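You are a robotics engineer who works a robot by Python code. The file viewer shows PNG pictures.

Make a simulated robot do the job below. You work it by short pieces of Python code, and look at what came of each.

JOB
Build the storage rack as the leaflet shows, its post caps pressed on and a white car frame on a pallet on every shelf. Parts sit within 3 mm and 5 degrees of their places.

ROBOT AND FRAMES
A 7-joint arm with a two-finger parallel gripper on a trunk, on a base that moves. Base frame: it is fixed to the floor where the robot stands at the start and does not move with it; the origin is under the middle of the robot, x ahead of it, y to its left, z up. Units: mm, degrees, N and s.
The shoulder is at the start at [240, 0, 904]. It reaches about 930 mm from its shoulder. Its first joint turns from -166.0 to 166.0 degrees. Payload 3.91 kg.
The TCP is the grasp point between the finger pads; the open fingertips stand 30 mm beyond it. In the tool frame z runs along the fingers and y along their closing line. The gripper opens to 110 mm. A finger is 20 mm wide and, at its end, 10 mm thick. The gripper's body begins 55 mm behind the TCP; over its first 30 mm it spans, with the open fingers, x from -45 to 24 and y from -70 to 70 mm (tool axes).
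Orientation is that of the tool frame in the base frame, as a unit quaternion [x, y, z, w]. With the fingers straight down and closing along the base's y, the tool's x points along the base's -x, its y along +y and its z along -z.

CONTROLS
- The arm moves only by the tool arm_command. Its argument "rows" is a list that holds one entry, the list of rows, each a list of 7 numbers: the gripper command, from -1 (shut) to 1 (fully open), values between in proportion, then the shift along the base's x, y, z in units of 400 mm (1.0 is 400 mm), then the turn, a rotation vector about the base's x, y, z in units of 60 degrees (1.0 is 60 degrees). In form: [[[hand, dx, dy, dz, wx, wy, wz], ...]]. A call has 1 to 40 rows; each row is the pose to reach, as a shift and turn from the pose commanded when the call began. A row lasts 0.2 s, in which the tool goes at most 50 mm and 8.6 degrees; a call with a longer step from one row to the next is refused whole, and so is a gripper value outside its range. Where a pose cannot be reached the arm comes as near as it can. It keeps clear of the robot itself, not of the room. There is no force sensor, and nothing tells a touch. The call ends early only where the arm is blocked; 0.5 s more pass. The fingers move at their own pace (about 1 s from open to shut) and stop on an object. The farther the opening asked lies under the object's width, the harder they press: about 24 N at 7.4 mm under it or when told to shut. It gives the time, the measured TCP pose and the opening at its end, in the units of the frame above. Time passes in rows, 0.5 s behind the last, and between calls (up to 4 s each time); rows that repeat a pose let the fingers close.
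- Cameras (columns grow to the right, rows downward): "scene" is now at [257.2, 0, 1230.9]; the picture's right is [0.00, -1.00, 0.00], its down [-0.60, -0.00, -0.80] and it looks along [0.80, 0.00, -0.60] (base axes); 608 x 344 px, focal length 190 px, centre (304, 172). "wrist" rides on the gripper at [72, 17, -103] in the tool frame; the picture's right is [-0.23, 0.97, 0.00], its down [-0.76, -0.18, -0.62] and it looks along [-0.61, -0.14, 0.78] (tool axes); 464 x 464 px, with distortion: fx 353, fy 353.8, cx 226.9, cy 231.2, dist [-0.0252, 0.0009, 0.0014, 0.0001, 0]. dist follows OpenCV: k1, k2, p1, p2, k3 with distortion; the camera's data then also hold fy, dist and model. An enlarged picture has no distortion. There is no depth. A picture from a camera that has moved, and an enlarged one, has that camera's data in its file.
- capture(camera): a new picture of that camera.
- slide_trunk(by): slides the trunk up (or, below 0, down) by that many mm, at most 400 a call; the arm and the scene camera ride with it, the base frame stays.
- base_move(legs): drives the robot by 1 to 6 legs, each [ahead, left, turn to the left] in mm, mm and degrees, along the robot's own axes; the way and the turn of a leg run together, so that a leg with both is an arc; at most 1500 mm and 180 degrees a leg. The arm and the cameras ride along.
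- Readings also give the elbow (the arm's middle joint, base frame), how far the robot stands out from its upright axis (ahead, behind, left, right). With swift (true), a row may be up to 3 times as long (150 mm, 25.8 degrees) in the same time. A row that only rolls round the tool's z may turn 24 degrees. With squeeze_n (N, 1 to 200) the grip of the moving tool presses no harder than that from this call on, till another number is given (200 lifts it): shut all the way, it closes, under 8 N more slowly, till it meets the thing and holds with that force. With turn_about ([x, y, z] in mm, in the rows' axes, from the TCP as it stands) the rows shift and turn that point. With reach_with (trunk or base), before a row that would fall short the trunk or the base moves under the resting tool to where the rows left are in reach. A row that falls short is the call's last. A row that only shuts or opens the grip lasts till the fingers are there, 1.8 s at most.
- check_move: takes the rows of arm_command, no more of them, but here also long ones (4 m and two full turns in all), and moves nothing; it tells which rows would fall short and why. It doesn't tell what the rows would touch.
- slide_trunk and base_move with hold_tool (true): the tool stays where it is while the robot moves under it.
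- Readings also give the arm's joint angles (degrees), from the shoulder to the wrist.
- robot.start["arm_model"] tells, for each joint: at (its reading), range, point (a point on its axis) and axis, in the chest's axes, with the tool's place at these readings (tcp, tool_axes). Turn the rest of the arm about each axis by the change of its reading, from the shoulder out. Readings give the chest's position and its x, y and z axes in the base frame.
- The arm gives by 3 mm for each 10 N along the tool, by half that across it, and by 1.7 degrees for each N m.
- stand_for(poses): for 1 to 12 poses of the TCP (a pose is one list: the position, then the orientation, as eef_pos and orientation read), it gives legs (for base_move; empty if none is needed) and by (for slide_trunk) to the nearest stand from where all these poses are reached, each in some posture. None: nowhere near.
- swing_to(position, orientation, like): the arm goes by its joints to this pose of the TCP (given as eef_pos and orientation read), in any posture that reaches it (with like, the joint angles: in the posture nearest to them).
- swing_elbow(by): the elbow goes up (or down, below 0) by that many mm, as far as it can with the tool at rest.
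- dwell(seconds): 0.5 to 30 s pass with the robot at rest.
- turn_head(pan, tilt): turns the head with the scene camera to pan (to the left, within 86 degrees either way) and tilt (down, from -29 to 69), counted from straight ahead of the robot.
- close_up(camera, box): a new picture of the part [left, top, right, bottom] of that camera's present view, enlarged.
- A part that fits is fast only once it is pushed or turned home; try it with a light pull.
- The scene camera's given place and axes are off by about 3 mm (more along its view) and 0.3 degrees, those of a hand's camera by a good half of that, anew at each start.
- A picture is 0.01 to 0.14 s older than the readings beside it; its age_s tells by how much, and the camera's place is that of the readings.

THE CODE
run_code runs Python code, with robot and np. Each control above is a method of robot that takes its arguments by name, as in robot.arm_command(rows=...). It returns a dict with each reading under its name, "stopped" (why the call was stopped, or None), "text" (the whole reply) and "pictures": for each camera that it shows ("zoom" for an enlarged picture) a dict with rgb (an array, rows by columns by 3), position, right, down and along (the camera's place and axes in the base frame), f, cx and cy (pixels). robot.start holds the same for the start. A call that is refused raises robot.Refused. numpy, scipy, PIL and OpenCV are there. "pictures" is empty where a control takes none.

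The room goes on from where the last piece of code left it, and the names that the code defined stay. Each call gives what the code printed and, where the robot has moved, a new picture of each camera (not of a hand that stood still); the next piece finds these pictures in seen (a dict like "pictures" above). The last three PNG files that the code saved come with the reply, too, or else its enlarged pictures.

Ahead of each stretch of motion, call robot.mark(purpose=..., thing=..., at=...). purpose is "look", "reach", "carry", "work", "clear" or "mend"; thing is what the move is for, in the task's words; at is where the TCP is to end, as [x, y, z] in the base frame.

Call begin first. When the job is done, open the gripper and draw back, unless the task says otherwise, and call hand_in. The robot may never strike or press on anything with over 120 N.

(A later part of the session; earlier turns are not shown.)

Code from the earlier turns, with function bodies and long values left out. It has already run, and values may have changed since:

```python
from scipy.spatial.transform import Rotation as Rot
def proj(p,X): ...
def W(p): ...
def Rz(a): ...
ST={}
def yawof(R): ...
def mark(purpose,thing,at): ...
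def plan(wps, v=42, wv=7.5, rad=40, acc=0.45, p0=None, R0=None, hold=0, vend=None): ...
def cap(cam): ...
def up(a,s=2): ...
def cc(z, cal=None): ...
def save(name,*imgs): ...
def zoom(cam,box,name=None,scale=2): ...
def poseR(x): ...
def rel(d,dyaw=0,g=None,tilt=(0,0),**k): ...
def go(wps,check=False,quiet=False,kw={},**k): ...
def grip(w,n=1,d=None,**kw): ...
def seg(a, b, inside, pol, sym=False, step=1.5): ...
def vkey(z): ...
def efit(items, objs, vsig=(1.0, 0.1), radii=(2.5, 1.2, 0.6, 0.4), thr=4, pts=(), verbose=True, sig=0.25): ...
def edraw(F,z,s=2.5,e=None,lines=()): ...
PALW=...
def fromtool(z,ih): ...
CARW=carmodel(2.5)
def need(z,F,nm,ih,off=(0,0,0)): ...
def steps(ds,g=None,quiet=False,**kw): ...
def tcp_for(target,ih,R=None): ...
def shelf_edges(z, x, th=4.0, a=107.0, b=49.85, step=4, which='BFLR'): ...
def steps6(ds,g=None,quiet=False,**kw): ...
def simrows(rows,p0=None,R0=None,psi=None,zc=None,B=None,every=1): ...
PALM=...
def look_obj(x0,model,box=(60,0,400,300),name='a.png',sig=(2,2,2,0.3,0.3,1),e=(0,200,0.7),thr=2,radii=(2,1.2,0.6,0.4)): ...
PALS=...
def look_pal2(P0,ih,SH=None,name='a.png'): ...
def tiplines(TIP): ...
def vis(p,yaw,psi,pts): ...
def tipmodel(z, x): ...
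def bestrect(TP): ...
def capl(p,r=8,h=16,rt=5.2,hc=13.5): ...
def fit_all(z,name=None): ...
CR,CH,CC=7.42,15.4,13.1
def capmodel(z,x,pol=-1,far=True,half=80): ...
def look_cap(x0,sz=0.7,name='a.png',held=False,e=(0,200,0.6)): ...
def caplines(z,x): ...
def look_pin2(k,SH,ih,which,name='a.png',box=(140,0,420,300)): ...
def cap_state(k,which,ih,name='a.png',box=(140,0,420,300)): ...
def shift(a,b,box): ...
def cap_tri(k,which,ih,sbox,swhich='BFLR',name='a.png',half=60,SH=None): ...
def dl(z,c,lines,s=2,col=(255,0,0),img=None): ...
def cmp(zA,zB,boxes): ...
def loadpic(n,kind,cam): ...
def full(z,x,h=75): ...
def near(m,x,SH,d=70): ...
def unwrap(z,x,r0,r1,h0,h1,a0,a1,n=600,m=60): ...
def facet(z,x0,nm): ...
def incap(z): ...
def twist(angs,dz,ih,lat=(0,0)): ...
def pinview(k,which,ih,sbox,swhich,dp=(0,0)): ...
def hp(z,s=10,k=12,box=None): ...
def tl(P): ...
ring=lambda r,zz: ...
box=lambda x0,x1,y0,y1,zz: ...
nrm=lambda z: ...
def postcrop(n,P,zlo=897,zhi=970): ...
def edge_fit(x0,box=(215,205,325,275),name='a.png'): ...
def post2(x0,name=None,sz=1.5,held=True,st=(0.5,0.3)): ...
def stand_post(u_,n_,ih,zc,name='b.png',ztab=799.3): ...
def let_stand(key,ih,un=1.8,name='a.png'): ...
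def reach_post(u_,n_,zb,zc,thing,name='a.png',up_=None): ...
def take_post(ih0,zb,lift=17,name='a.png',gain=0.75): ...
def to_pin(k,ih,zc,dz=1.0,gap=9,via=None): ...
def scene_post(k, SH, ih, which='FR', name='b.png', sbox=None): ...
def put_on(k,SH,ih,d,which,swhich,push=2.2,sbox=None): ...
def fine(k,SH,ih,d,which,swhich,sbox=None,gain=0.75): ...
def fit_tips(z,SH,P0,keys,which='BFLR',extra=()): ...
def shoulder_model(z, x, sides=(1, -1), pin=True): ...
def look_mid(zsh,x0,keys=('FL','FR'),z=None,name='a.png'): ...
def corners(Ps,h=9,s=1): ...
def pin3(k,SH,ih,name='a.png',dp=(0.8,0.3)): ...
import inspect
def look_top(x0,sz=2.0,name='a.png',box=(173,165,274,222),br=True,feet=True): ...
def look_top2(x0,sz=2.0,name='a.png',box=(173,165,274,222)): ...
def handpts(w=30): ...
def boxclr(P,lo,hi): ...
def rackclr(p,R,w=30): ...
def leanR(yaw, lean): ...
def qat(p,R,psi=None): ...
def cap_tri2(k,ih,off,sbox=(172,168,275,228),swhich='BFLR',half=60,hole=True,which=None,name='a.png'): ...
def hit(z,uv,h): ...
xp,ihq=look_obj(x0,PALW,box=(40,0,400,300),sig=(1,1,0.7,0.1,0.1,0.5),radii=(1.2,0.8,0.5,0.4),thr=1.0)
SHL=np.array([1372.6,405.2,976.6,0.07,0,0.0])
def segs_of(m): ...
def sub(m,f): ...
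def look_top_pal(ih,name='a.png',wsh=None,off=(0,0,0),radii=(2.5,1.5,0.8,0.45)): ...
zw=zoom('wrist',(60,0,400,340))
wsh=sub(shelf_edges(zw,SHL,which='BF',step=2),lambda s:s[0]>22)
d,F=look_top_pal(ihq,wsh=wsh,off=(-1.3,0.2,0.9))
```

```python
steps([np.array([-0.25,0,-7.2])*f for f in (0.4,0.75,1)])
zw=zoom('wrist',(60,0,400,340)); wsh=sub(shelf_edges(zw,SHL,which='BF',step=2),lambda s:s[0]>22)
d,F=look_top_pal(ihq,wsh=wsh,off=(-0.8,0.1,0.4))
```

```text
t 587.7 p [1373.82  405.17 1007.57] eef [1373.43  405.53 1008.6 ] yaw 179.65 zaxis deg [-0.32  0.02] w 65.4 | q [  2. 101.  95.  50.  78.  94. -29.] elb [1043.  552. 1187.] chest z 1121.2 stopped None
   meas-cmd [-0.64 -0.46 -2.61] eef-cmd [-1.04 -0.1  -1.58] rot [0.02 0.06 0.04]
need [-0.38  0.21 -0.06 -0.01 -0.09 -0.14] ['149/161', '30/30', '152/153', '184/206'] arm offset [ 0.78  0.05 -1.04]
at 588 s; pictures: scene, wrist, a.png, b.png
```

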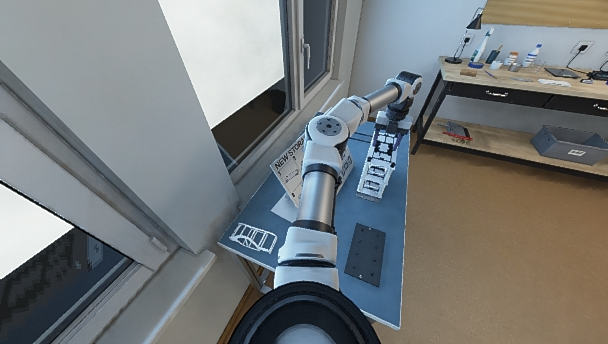

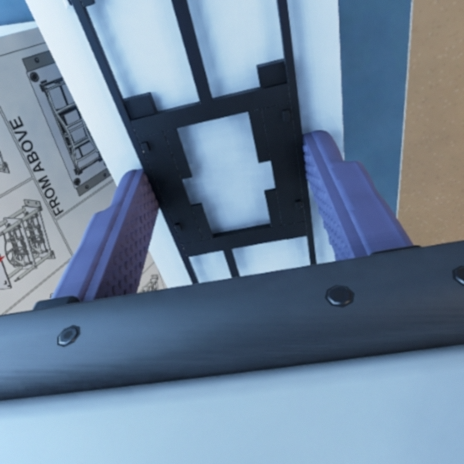

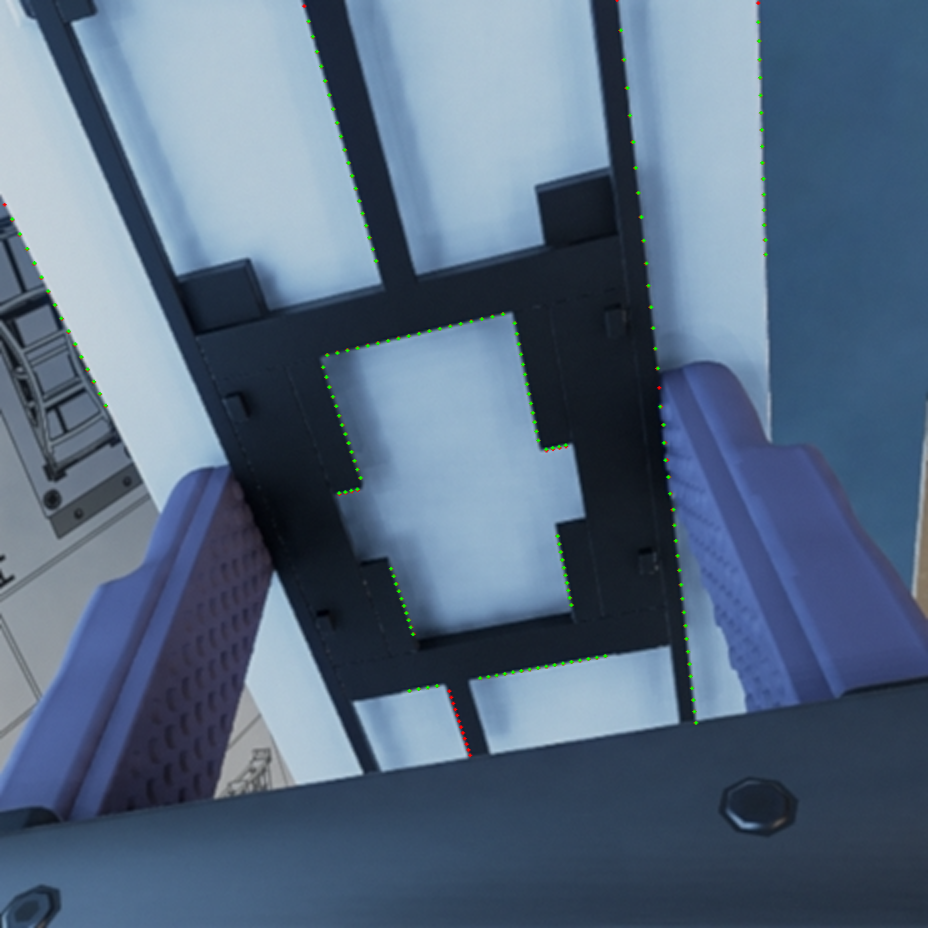

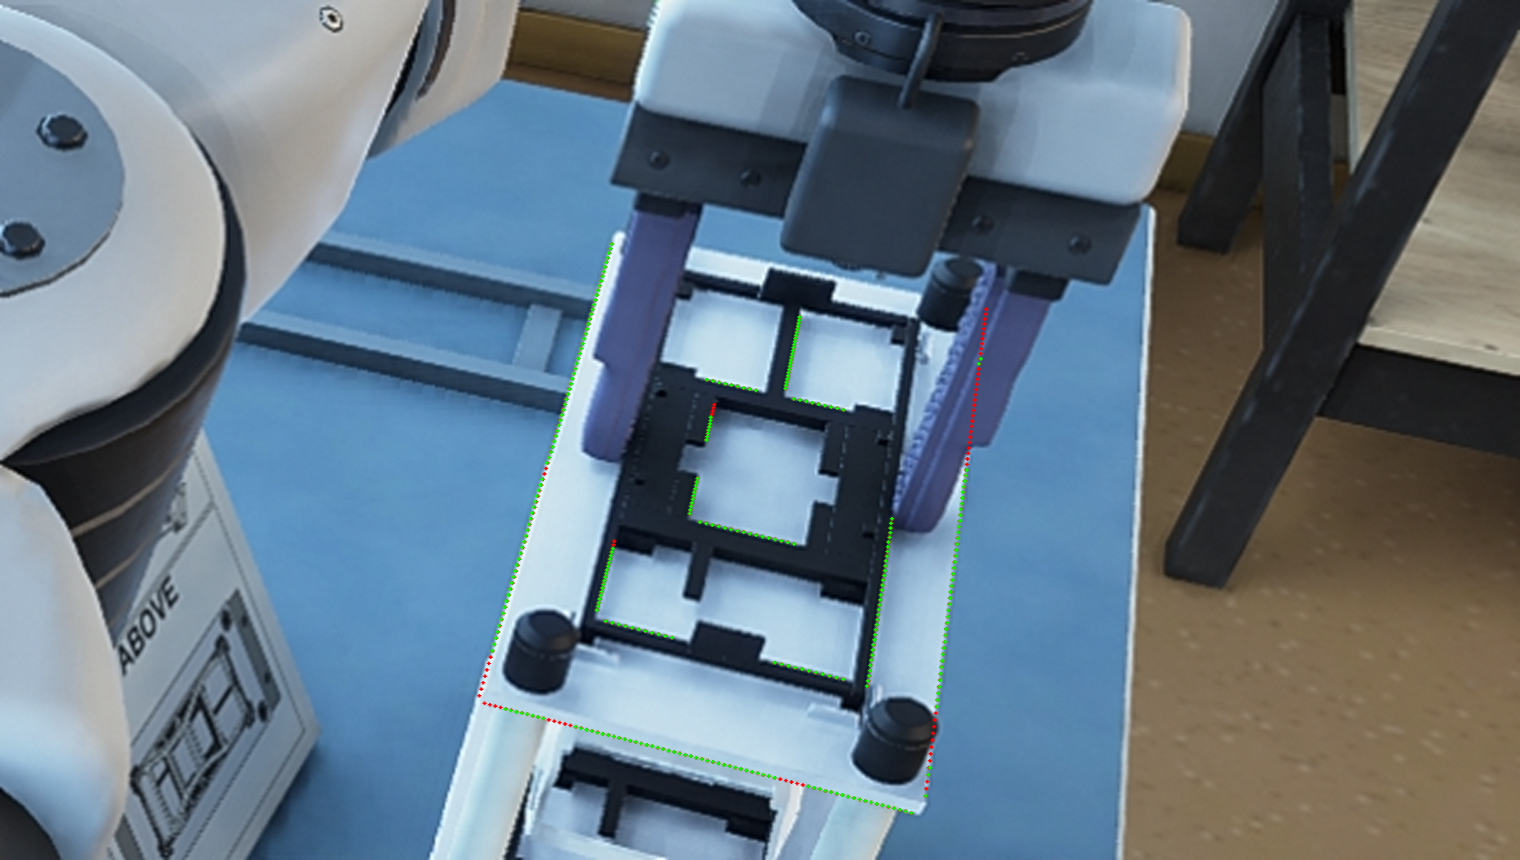

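```python
PAL2=F['pal'].copy(); print(PAL2)
[print('  ',s) for s in segs_of(CARW)]
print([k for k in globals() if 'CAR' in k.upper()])
u=proj(cc(cap('scene')),np.array([[920,740,825.]]))[0]; z2=zoom('scene',[u[0]-40,u[1]-23,u[0]+40,u[1]+23]); save('a.png',up(z2['rgb'],2.5))
```

```text
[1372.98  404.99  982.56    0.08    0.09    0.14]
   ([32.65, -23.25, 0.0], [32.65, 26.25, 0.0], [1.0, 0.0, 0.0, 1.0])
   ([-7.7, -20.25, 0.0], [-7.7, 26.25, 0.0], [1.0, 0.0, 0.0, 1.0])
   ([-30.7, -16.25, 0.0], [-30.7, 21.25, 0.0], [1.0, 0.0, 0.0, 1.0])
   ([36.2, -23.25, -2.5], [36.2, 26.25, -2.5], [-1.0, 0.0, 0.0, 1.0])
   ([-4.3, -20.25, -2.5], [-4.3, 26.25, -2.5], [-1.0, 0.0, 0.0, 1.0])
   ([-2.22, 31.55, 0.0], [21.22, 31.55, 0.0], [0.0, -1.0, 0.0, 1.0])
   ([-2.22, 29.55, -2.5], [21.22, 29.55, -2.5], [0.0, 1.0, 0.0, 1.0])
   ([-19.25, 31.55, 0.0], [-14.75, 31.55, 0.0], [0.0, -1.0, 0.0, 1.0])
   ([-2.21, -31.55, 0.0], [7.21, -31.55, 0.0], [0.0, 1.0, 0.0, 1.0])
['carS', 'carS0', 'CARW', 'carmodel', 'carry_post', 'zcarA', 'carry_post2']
at 588 s; pictures: a.png
```

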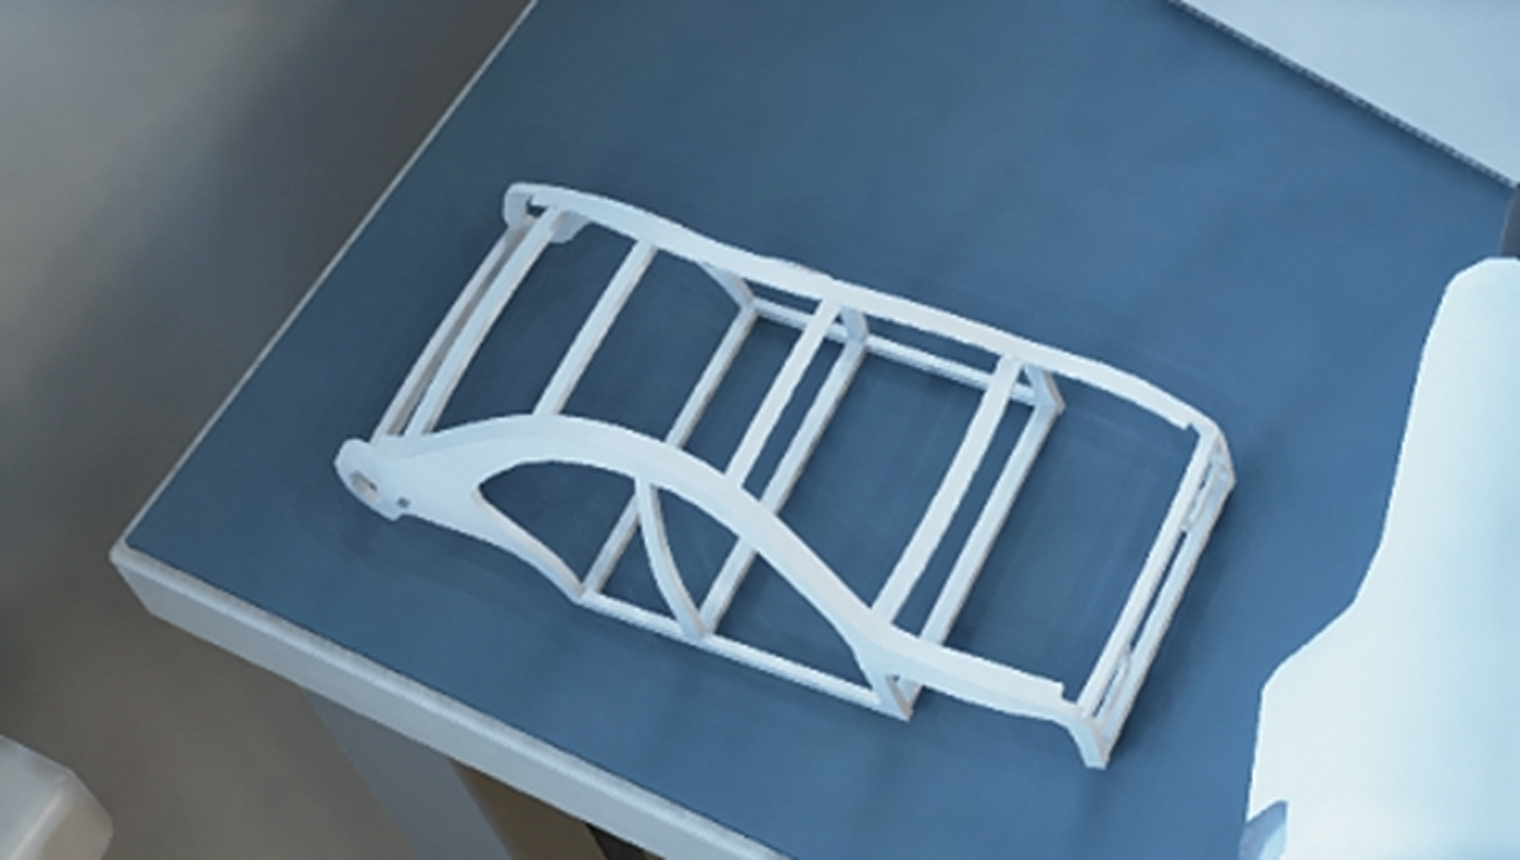

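```python
A=hit(z2,(908/2.5,720/2.5),800.3); B_=hit(z2,(580/2.5,601/2.5),800.3); C=hit(z2,(1064/2.5,405/2.5),802.8); D=hit(z2,(755/2.5,299/2.5),802.8)
print(A,B_,C,D)
fw=((A-B_)+(C-D))[:2]; yawc=np.degrees(np.arctan2(fw[1],fw[0])); fw/=np.linalg.norm(fw); ctr=(A+B_+C+D)[:2]/4-fw*2.7; print(yawc,ctr)
xcar=np.r_[ctr,802.6,0,0,yawc]
m=seg((36.2,-25,0),(36.2,20,0),(-1,0,0),1)+seg((-30.7,-10,0),(-30.7,25,0),(1,0,0),1)+seg((-28,-31.55,-2.5),(34,-31.55,-2.5),(0,1,0),1)+seg((-2,31.55,0),(25,31.55,0),(0,-1,0),1)
Fc=efit([(z2,'c',m)],{'c':(xcar,[2,2,0.2,0.01,0.01,1.5])},vsig=(0.01,0.01),radii=(1.5,1.0,0.6,0.4)); save('a.png',edraw(Fc,z2,2.5))
```

```text
[891.78 697.05 800.3 ] [887.03 764.12 800.3 ] [953.59 701.08 802.8 ] [949.3  767.61 802.8 ]
-86.13005130084193 [920.24 735.16]
c [920.42 735.8  802.69   0.    -0.   -85.54] sd [0.15 0.16 0.2  0.01 0.01 0.13]
 views [('scene', [0.0, 0.0, 0.0, -0.0, 0.0, -0.0])]
 edges [('scene', 'c', '77/100/112', 0.09)] pts []
at 588 s; pictures: a.png
```

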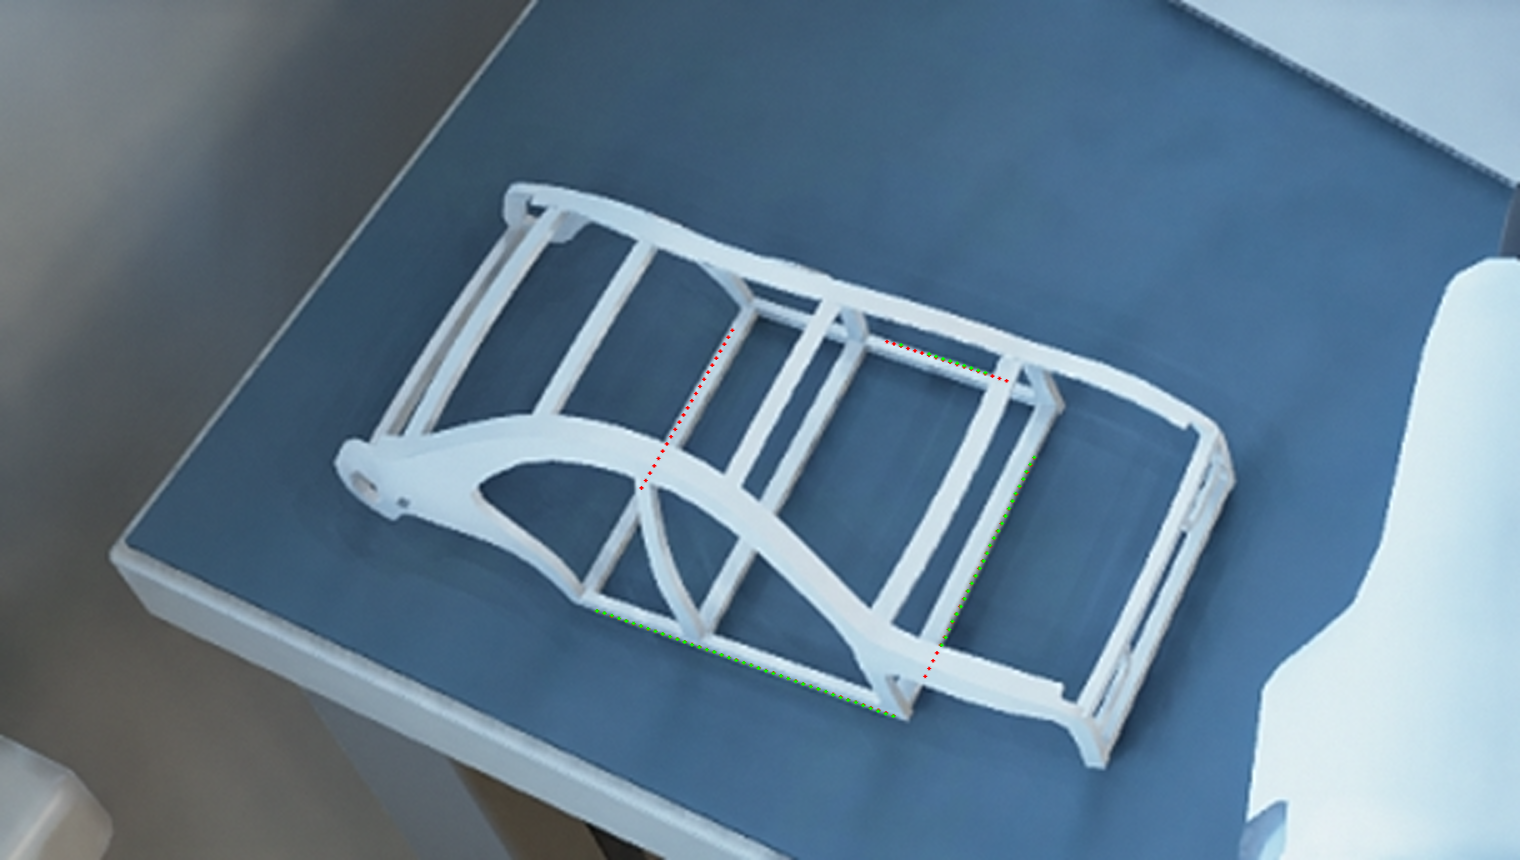

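```python
xcar=np.array([920.3,735.6,802.7,0,0,-85.8]); gy=xcar[5]+180
gp=xcar[:3]+poseR(xcar)@[-6.45,0,29.9]; print(gp)
p=ST['p']
for wps,rad in [([((p[0],p[1],1050),180,78),((1080,540,1050),125,84),((930,660,1000),gy,84),((gp[0],gp[1],930),gy,84),((gp[0],gp[1],900),gy,84)],[18,60,50,20]),
            ([((p[0],p[1],1050),180,78),((1110,610,1135),135,84),((gp[0]+20,gp[1]-10,1135),gy,84),((gp[0],gp[1],900),gy,84)],[18,60,50])]:
    rows=plan(wps,rad=rad,vend=8); print(len(rows)); simrows(rows,every=2); print(robot.check_move(rows=[rows])['text'])
```

```text
[919.83 742.03 832.6 ]
21
0 [1374.  405. 1016.] yaw 180 q [3, 101, 95, 49, 78, 94, -28] elb [1043.  545. 1189.] arm clr 129 hand clr 132
2 [1339.  421. 1050.] yaw 173 q [-5, 105, 92, 62, 76, 96, -27] elb [1022.  590. 1212.] arm clr 114 hand clr 140
4 [1266.  455. 1050.] yaw 160 q [-20, 106, 88, 84, 74, 94, -21] elb [ 975.  666. 1221.] arm clr 99 hand clr 120
6 [1193.  488. 1050.] yaw 146 q [-33, 106, 84, 101, 73, 93, -12] elb [ 918.  722. 1227.] arm clr 129 hand clr 102
8 [1120.  522. 1050.] yaw 132 q [-46, 107, 80, 115, 71, 92, 0] elb [ 852.  763. 1230.] arm clr 146 hand clr 87
10 [1052.  563. 1040.] yaw 119 q [-60, 106, 77, 126, 69, 91, 16] elb [ 772.  791. 1228.] arm clr 154 hand clr 62
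12 [ 991.  611. 1020.] yaw 107 q [-75, 105, 77, 134, 70, 89, 36] elb [ 683.  801. 1221.] arm clr 144 hand clr 27
14 [937. 664. 994.] yaw 96 q [-89, 103, 80, 138, 74, 87, 58] elb [ 598.  790. 1209.] arm clr 126 hand clr 45
16 [923. 719. 950.] yaw 94 q [-94, 100, 88, 134, 81, 84, 70] elb [ 569.  784. 1188.] arm clr 101 hand clr 52
18 [920. 742. 915.] yaw 94 q [-94, 98, 94, 131, 86, 82, 73] elb [ 564.  786. 1169.] arm clr 90 hand clr 77
20 [920. 742. 900.] yaw 94 q [-94, 97, 96, 131, 89, 81, 73] elb [ 565.  787. 1162.] arm clr 85 hand clr 82
every row is in reach
24
0 [1374.  405. 1017.] yaw 180 q [3, 101, 95, 49, 78, 94, -28] elb [1043.  545. 1190.] arm clr 129 hand clr 133
2 [1344.  428. 1059.] yaw 175 q [-5, 105, 92, 59, 76, 96, -27] elb [1023.  586. 1215.] arm clr 119 hand clr 138
4 [1282.  477. 1080.] yaw 164 q [-19, 108, 87, 78, 73, 97, -21] elb [ 975.  660. 1233.] arm clr 111 hand clr 114
6 [1219.  525. 1100.] yaw 154 q [-33, 110, 82, 91, 70, 97, -11] elb [ 917.  714. 1247.] arm clr 146 hand clr 90
8 [1157.  574. 1120.] yaw 143 q [-46, 111, 77, 100, 66, 98, 2] elb [ 849.  752. 1260.] arm clr 181 hand clr 68
10 [1093.  622. 1134.] yaw 131 q [-60, 112, 72, 108, 63, 99, 19] elb [ 773.  776. 1268.] arm clr 206 hand clr 48
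12 [1031.  667. 1135.] yaw 116 q [-73, 112, 69, 114, 61, 99, 40] elb [ 696.  784. 1269.] arm clr 221 hand clr 37
14 [ 970.  710. 1134.] yaw 101 q [-86, 112, 67, 118, 59, 98, 63] elb [ 621.  774. 1270.] arm clr 232 hand clr 42
16 [ 935.  735. 1075.] yaw 94 q [-94, 108, 73, 124, 65, 93, 75] elb [ 577.  771. 1244.] arm clr 191 hand clr 61
18 [928. 738. 994.] yaw 94 q [-94, 103, 83, 129, 75, 87, 74] elb [ 569.  780. 1208.] arm clr 129 hand clr 49
20 [923. 741. 934.] yaw 94 q [-94, 99, 91, 131, 84, 83, 73] elb [ 566.  785. 1179.] arm clr 95 hand clr 68
22 [920. 742. 904.] yaw 94 q [-94, 97, 96, 131, 88, 81, 73] elb [ 566.  787. 1164.] arm clr 86 hand clr 80
23 [920. 742. 900.] yaw 94 q [-94, 97, 96, 131, 89, 81, 73] elb [ 565.  787. 1162.] arm clr 85 hand clr 82
every row is in reach
at 588 s; pictures: scene, wrist
```

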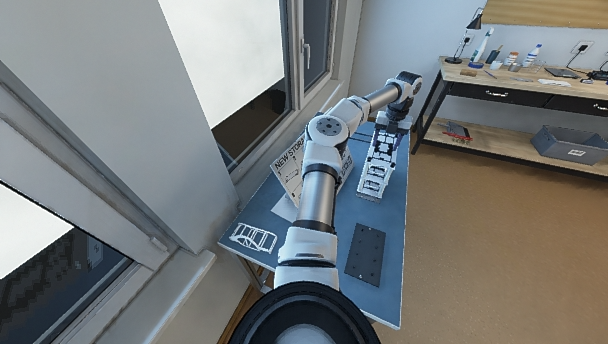

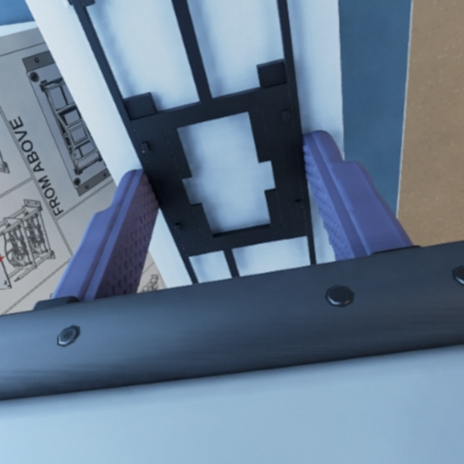

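```python
mark('clear','pallet',ST['p']+[0,0,45])
grip(78)
mark('reach','car frame',gp); p=ST['p']
wps=[((p[0],p[1],1055),180,78),((1070,530,1060),125,84),((922,650,1015),gy,84),((gp[0],gp[1],935),gy,84),((gp[0],gp[1],895),gy,84)]
go(wps,rad=[18,60,50,22],vend=8,check=True)
xc_,tcar=look_obj(xcar,CARW,box=(60,0,400,300),sig=(2,2,1.0,0.1,0.1,1.0),radii=(2,1.2,0.6,0.4),e=None)
u=proj(cc(cap('scene')),np.array([[1372,405,985.]]))[0]; zs=zoom('scene',[u[0]-50,u[1]-30,u[0]+50,u[1]+27])
F=efit([(zs,'sh',shelf_edges(zs,SHL,step=2.5)),(zs,'pal',PALS)],{'sh':(SHL,[0.01]*6),'pal':(PAL2,[2,2,0.2,0.15,0.15,0.4])},vsig=(1.5,0.15),radii=(2.5,1.5,0.8,0.6)); save('b.png',edraw(F,zs,2.5))
```

```text
grip 78 -> 78.7 None [1373.17  404.64 1009.33]
t 593.0 p [921.82 742.51 894.79] eef [920.87 741.15 896.2 ] yaw 94.41 zaxis deg [-0.19  0.21] w 84.0 | q [-95.  88.  92. 131.  93.  90.  72.] elb [ 561.  788. 1107.] chest z 1118.8 stopped None
   meas-cmd [ 0.7  -0.51 -1.05] eef-cmd [-0.25 -1.88  0.36] rot [0.24 0.16 0.25]
obj [921.22 738.47 801.39  -0.1   -0.03 -85.57] in tool [ 4.35  0.62 93.39] 169/180
sh [1372.6   405.2   976.6     0.07    0.     -0.  ] sd [0.01 0.01 0.01 0.01 0.01 0.01]
pal [1373.27  404.96  982.57    0.11   -0.19    0.17] sd [0.28 0.04 0.18 0.11 0.05 0.04]
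 views [('scene', [2.21, 3.44, 5.85, 0.27, -0.07, -0.05])]
 edges [('scene', 'sh', '278/290/324', 0.06), ('scene', 'pal', '153/154/158', 0.03)] pts []
at 593 s; pictures: scene, wrist, a.png, b.png
```

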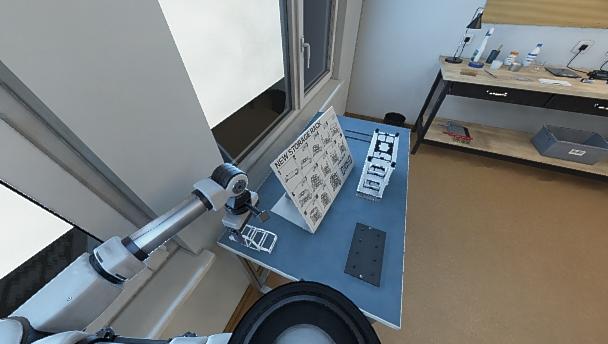

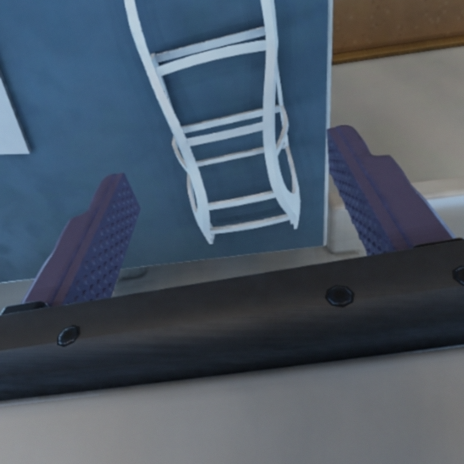

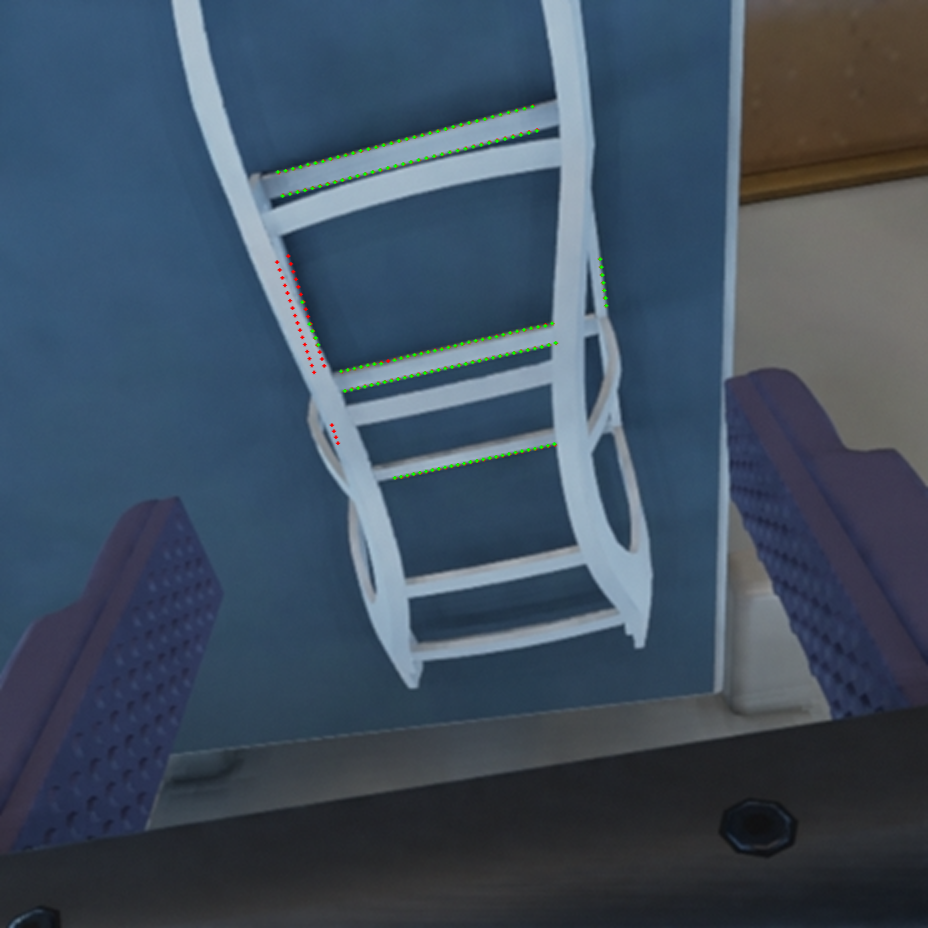

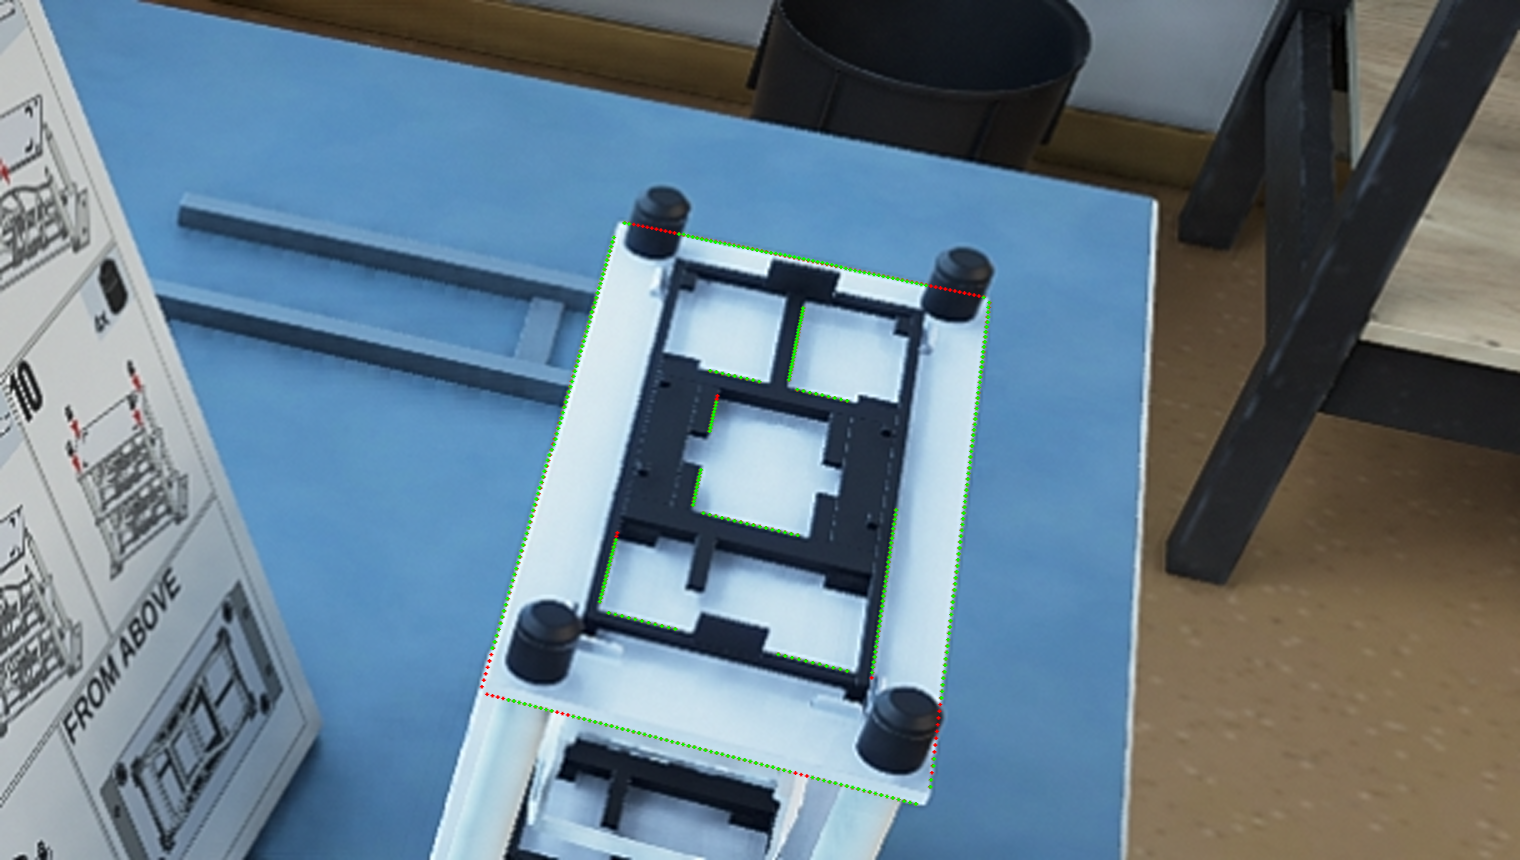

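```python
d=ST['R']@(tcar[0]-[6.45,0,29.7+7]); print(d)
go([rel(d,dyaw=(xc_[5]+180-yawof(ST['R']))*0.8)],vend=5,v=30)
x0=xc_.copy(); x0[3:5]=0
xc_,tcar=look_obj(x0,CARW,box=(60,0,400,300),sig=(2,2,1.5,0.1,0.1,0.6),radii=(2,1.2,0.6,0.4),e=None)
```

```text
[ -0.97   2.25 -56.68]
t 594.6 p [917.87 746.15 838.8 ] eef [917.7  745.42 839.8 ] yaw 94.48 zaxis deg [-0.26  0.38] w 84.0 | q [-95.  85. 100. 130. 101.  86.  73.] elb [ 561.  788. 1081.] chest z 1118.8 stopped None
   meas-cmd [-2.29  0.88 -0.36] eef-cmd [-2.45  0.14  0.63] rot [0.41 0.22 0.3 ]
obj [920.14 738.57 802.16  -0.08  -0.02 -85.52] in tool [ 7.99 -1.81 36.58] 183/190
at 595 s; pictures: scene, wrist, a.png
```

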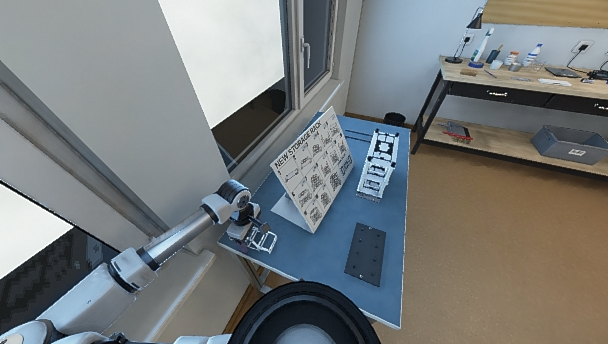

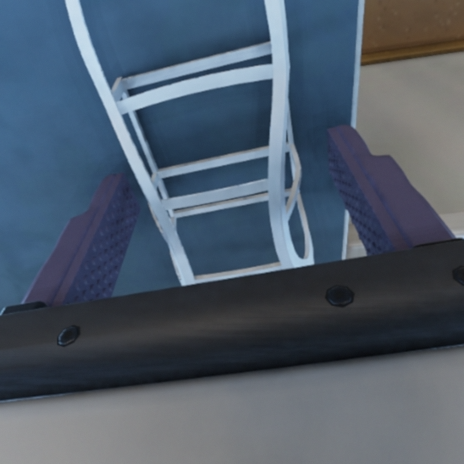

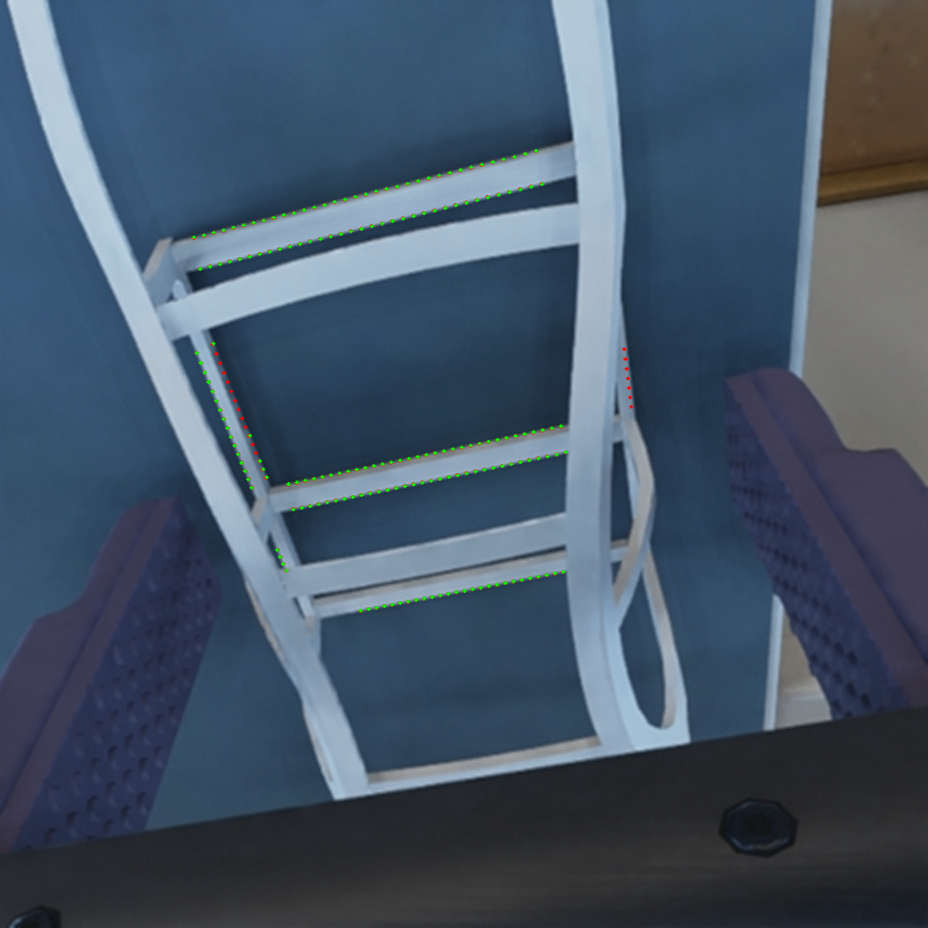

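```python
d=ST['R']@(tcar[0]-[6.45,0,29.7]); print(d)
steps([np.array([d[0]*0.7,d[1]*0.7,d[2]*0.95])*f for f in (0.55,1)],g=76,quiet=True)
x0=xc_.copy(); x0[3:5]=0
xc_,tcar=look_obj(x0,CARW,box=(60,0,400,300),sig=(2,2,1.5,0.1,0.1,0.6),radii=(2,1.2,0.6,0.4),e=None,name=None)
dz=-(tcar[0][2]-29.7); print('dz',dz)
assert abs(tcar[0][1])<2 and abs(dz)<2.0
grip(57,d=(0,0,np.clip(dz,-1,1)*0.7) if abs(dz)>0.6 else None)
x0=fromtool(cap('wrist'),(np.array([tcar[0][0],0,tcar[0][2]+(dz*0.6 if abs(dz)>0.6 else 0)]),tcar[1]))
xc_,ihk=look_obj(x0,CARW,box=(60,0,400,300),sig=(1,1,1.0,0.2,0.2,0.5),radii=(1.2,0.8,0.5,0.4),e=None)
```

```text
[ 1.9  -1.34 -6.9 ]
obj [919.59 737.52 801.64  -0.12  -0.03 -85.54] in tool [ 6.97  0.08 29.79] 182/189
dz -0.09466446232740111
grip 57 -> 62.7 None [919.2  744.42 831.34]
obj [919.75 737.45 801.92  -0.39  -0.09 -85.57] in tool [ 7.04 -0.09 29.41] 189/190
at 597 s; pictures: scene, wrist, a.png
```

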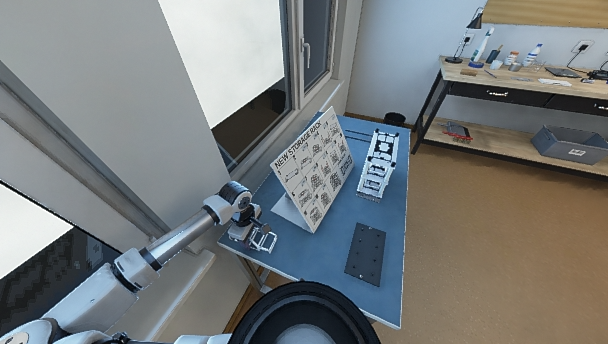

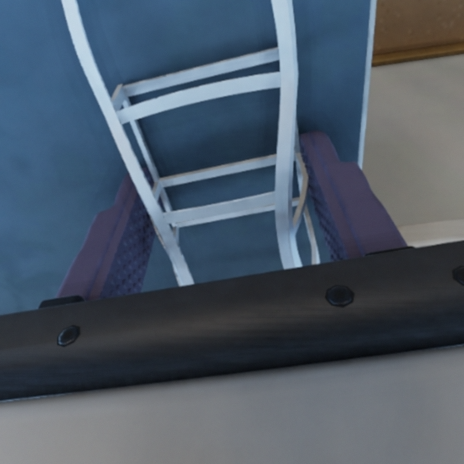

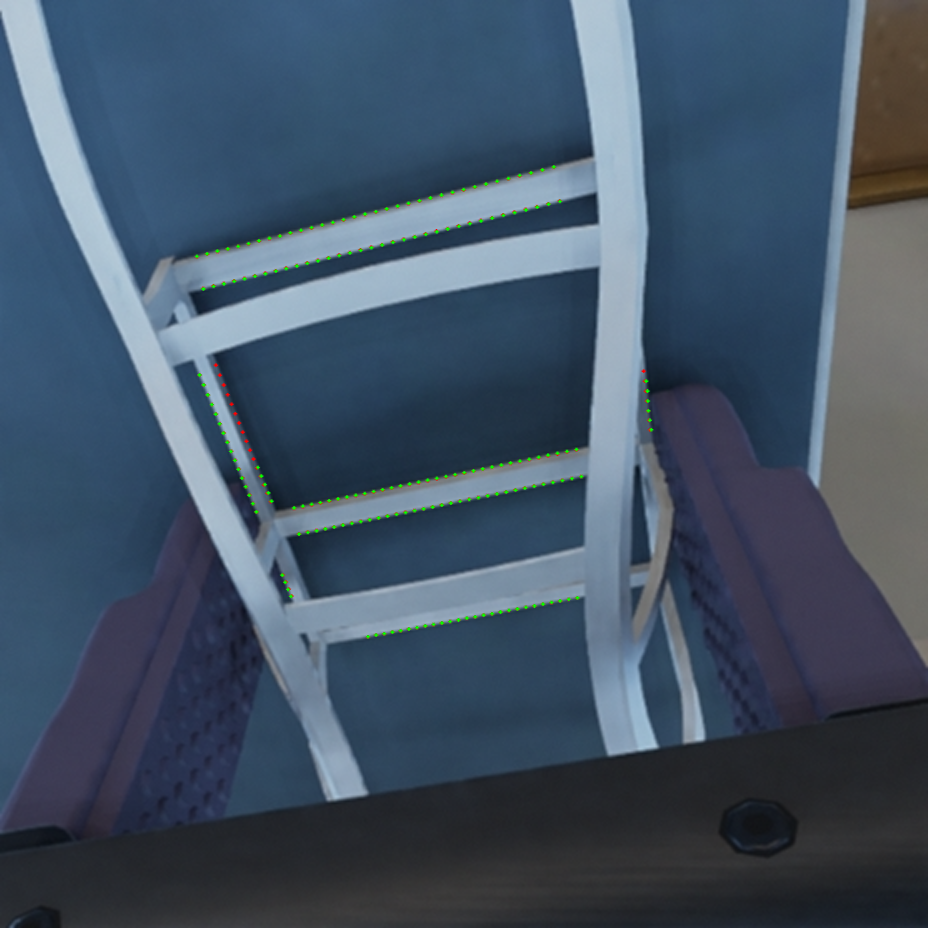

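```python
P0=np.array([1373.0,405.0,982.5,0.07,0,0.15])
Rk=Rz(P0[5]-xc_[5])@Rot.from_rotvec(np.radians([0.15,0.04,0])).as_matrix()@ST['R']
tg=tcp_for(P0[:3]+[0,0,2.5+17],ihk,Rk); mark('carry','car frame',tg-[0,0,17]); p=ST['p']
wps=[((p[0],p[1],900),ST['R'],57),((920,650,1015),ST['R'],57),((1070,525,1065),125,57),((tg[0],tg[1],1065),Rk,57),(tg,Rk,57)]
rows=plan(wps,rad=[35,50,60,20],vend=6); simrows(rows,every=2)
go(wps,rad=[35,50,60,20],vend=6,check=True)
x0=fromtool(cap('wrist'),ihk)
d=look_pal2(P0,ihk)
u=proj(cc(cap('scene')),np.array([[1372,405,995.]]))[0]; zs=zoom('scene',[u[0]-50,u[1]-30,u[0]+50,u[1]+27]); save('b.png',up(zs['rgb'],2.5))
```

```text
0 [919. 744. 840.] yaw 94 q [-95, 85, 100, 129, 101, 86, 73] elb [ 562.  786. 1080.] arm clr 82 hand clr 99
2 [919. 735. 907.] yaw 94 q [-95, 89, 91, 132, 91, 90, 71] elb [ 562.  788. 1113.] arm clr 86 hand clr 75
4 [920. 685. 972.] yaw 94 q [-92, 93, 80, 138, 81, 94, 63] elb [ 576.  793. 1146.] arm clr 118 hand clr 54
6 [ 946.  629. 1023.] yaw 100 q [-82, 97, 71, 138, 72, 97, 45] elb [ 636.  806. 1171.] arm clr 155 hand clr 45
8 [1006.  578. 1044.] yaw 112 q [-66, 98, 70, 132, 70, 99, 22] elb [ 736.  808. 1182.] arm clr 160 hand clr 62
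10 [1071.  530. 1061.] yaw 125 q [-51, 100, 71, 123, 71, 100, 3] elb [ 826.  785. 1190.] arm clr 145 hand clr 96
12 [1145.  495. 1065.] yaw 139 q [-38, 100, 74, 110, 75, 101, -10] elb [ 898.  747. 1193.] arm clr 120 hand clr 112
14 [1221.  464. 1065.] yaw 153 q [-26, 101, 78, 94, 78, 101, -20] elb [ 956.  697. 1193.] arm clr 79 hand clr 126
16 [1294.  434. 1065.] yaw 167 q [-13, 101, 81, 75, 81, 102, -27] elb [1004.  635. 1193.] arm clr 77 hand clr 142
18 [1347.  413. 1065.] yaw 177 q [-2, 101, 83, 57, 84, 102, -29] elb [1033.  573. 1193.] arm clr 112 hand clr 153
20 [1366.  405. 1043.] yaw -180 q [2, 100, 85, 50, 85, 100, -30] elb [1042.  551. 1183.] arm clr 120 hand clr 146
22 [1366.  405. 1031.] yaw -180 q [1, 99, 85, 51, 86, 99, -30] elb [1042.  553. 1177.] arm clr 115 hand clr 141
t 601.4 p [1366.9   403.55 1031.43] eef [1367.08  403.78 1032.1 ] yaw -179.96 zaxis deg [0.03 0.03] w 62.7 | q [  2. 105.  98.  52.  74.  93. -30.] elb [1036.  554. 1209.] chest z 1119.9 stopped None
   meas-cmd [-1.47 -1.35 -1.29] eef-cmd [-1.28 -1.12 -0.61] rot [ 0.09 -0.15  0.15]
inliers 118 119 132
need [ -1.04   1.18 -16.12  -0.12   0.51   0.01]
at 601 s; pictures: scene, wrist, a.png, b.png
```

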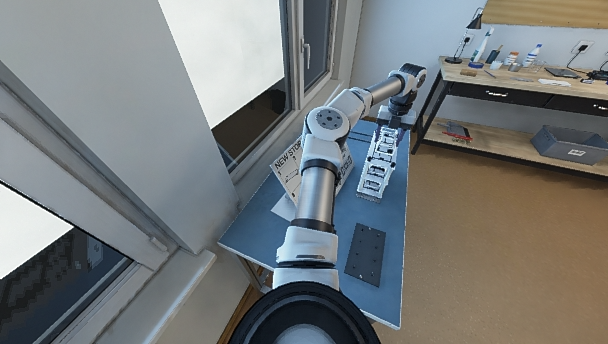

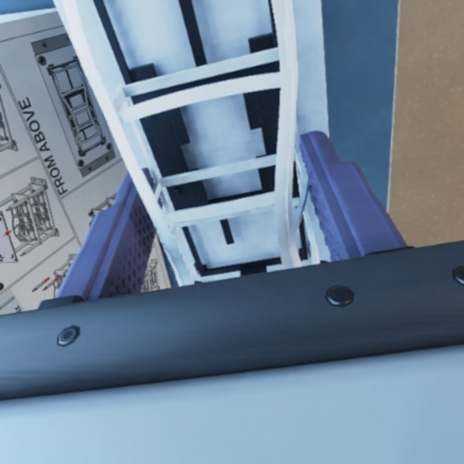

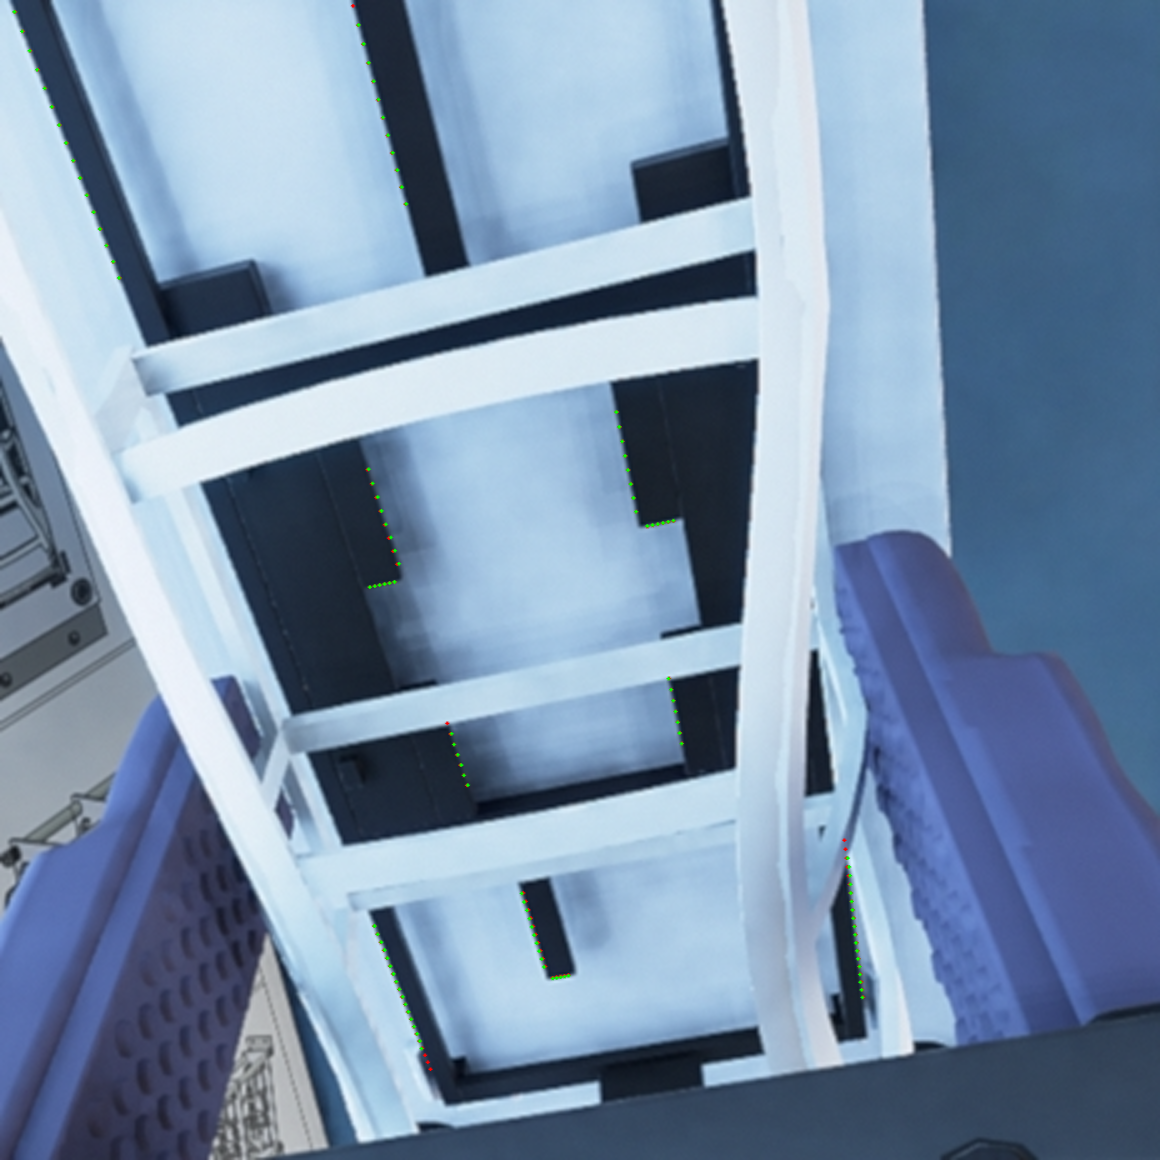

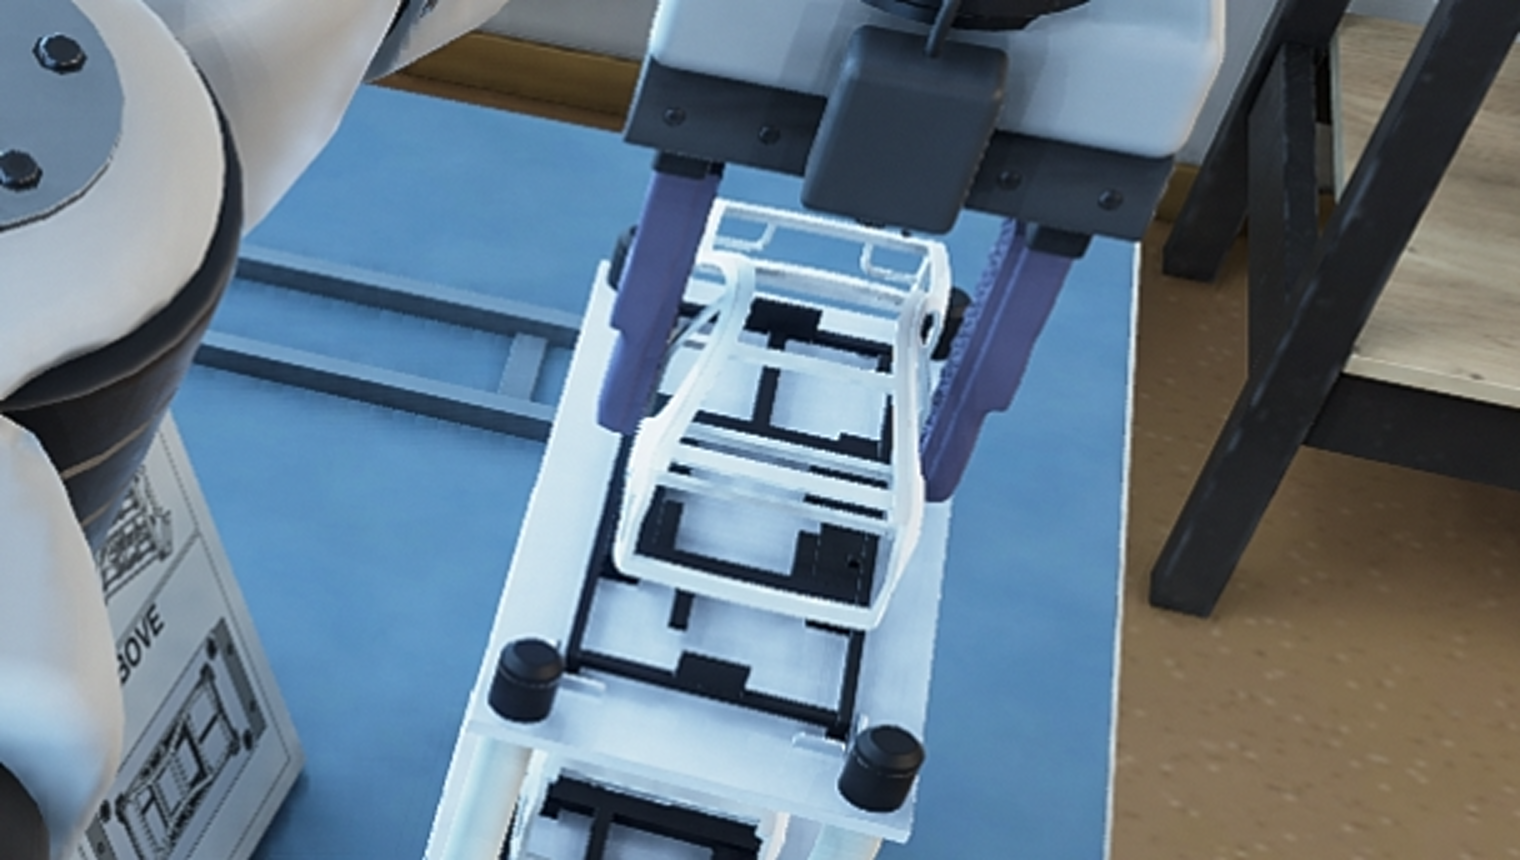

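```python
steps6([np.array([-0.75,0.65,-12.0,0,0.25,0])*f for f in (0.3,0.65,0.9,1)])
x0=fromtool(cap('wrist'),ihk)
x1,ih1=look_obj(x0,CARW,box=(60,0,400,300),sig=(0.5,0.5,0.5,0.15,0.15,0.3),radii=(0.8,0.5,0.4),e=None,name=None,thr=12)
d=look_pal2(P0,ihk)
```

```text
t 602.5 p [1365.25  405.47 1020.49] eef [1365.04  404.02 1019.6 ] yaw -179.89 zaxis deg [-0.61 -0.2 ] w 62.7 | q [  1. 104.  98.  53.  74.  93. -30.] elb [1040.  554. 1203.] chest z 1119.9 stopped None
   meas-cmd [-2.37 -0.08 -0.23] eef-cmd [-2.58 -1.53 -1.11] rot [-0.13  0.24  0.22]
obj [1371.91  405.26  990.97   -0.04    0.14    0.05] in tool [ 6.97  0.12 29.44] 175/178
inliers 97 105 132
need [ 0.73 -0.04 -4.17  0.15 -0.15 -0.06]
at 603 s; pictures: scene, wrist, a.png
```

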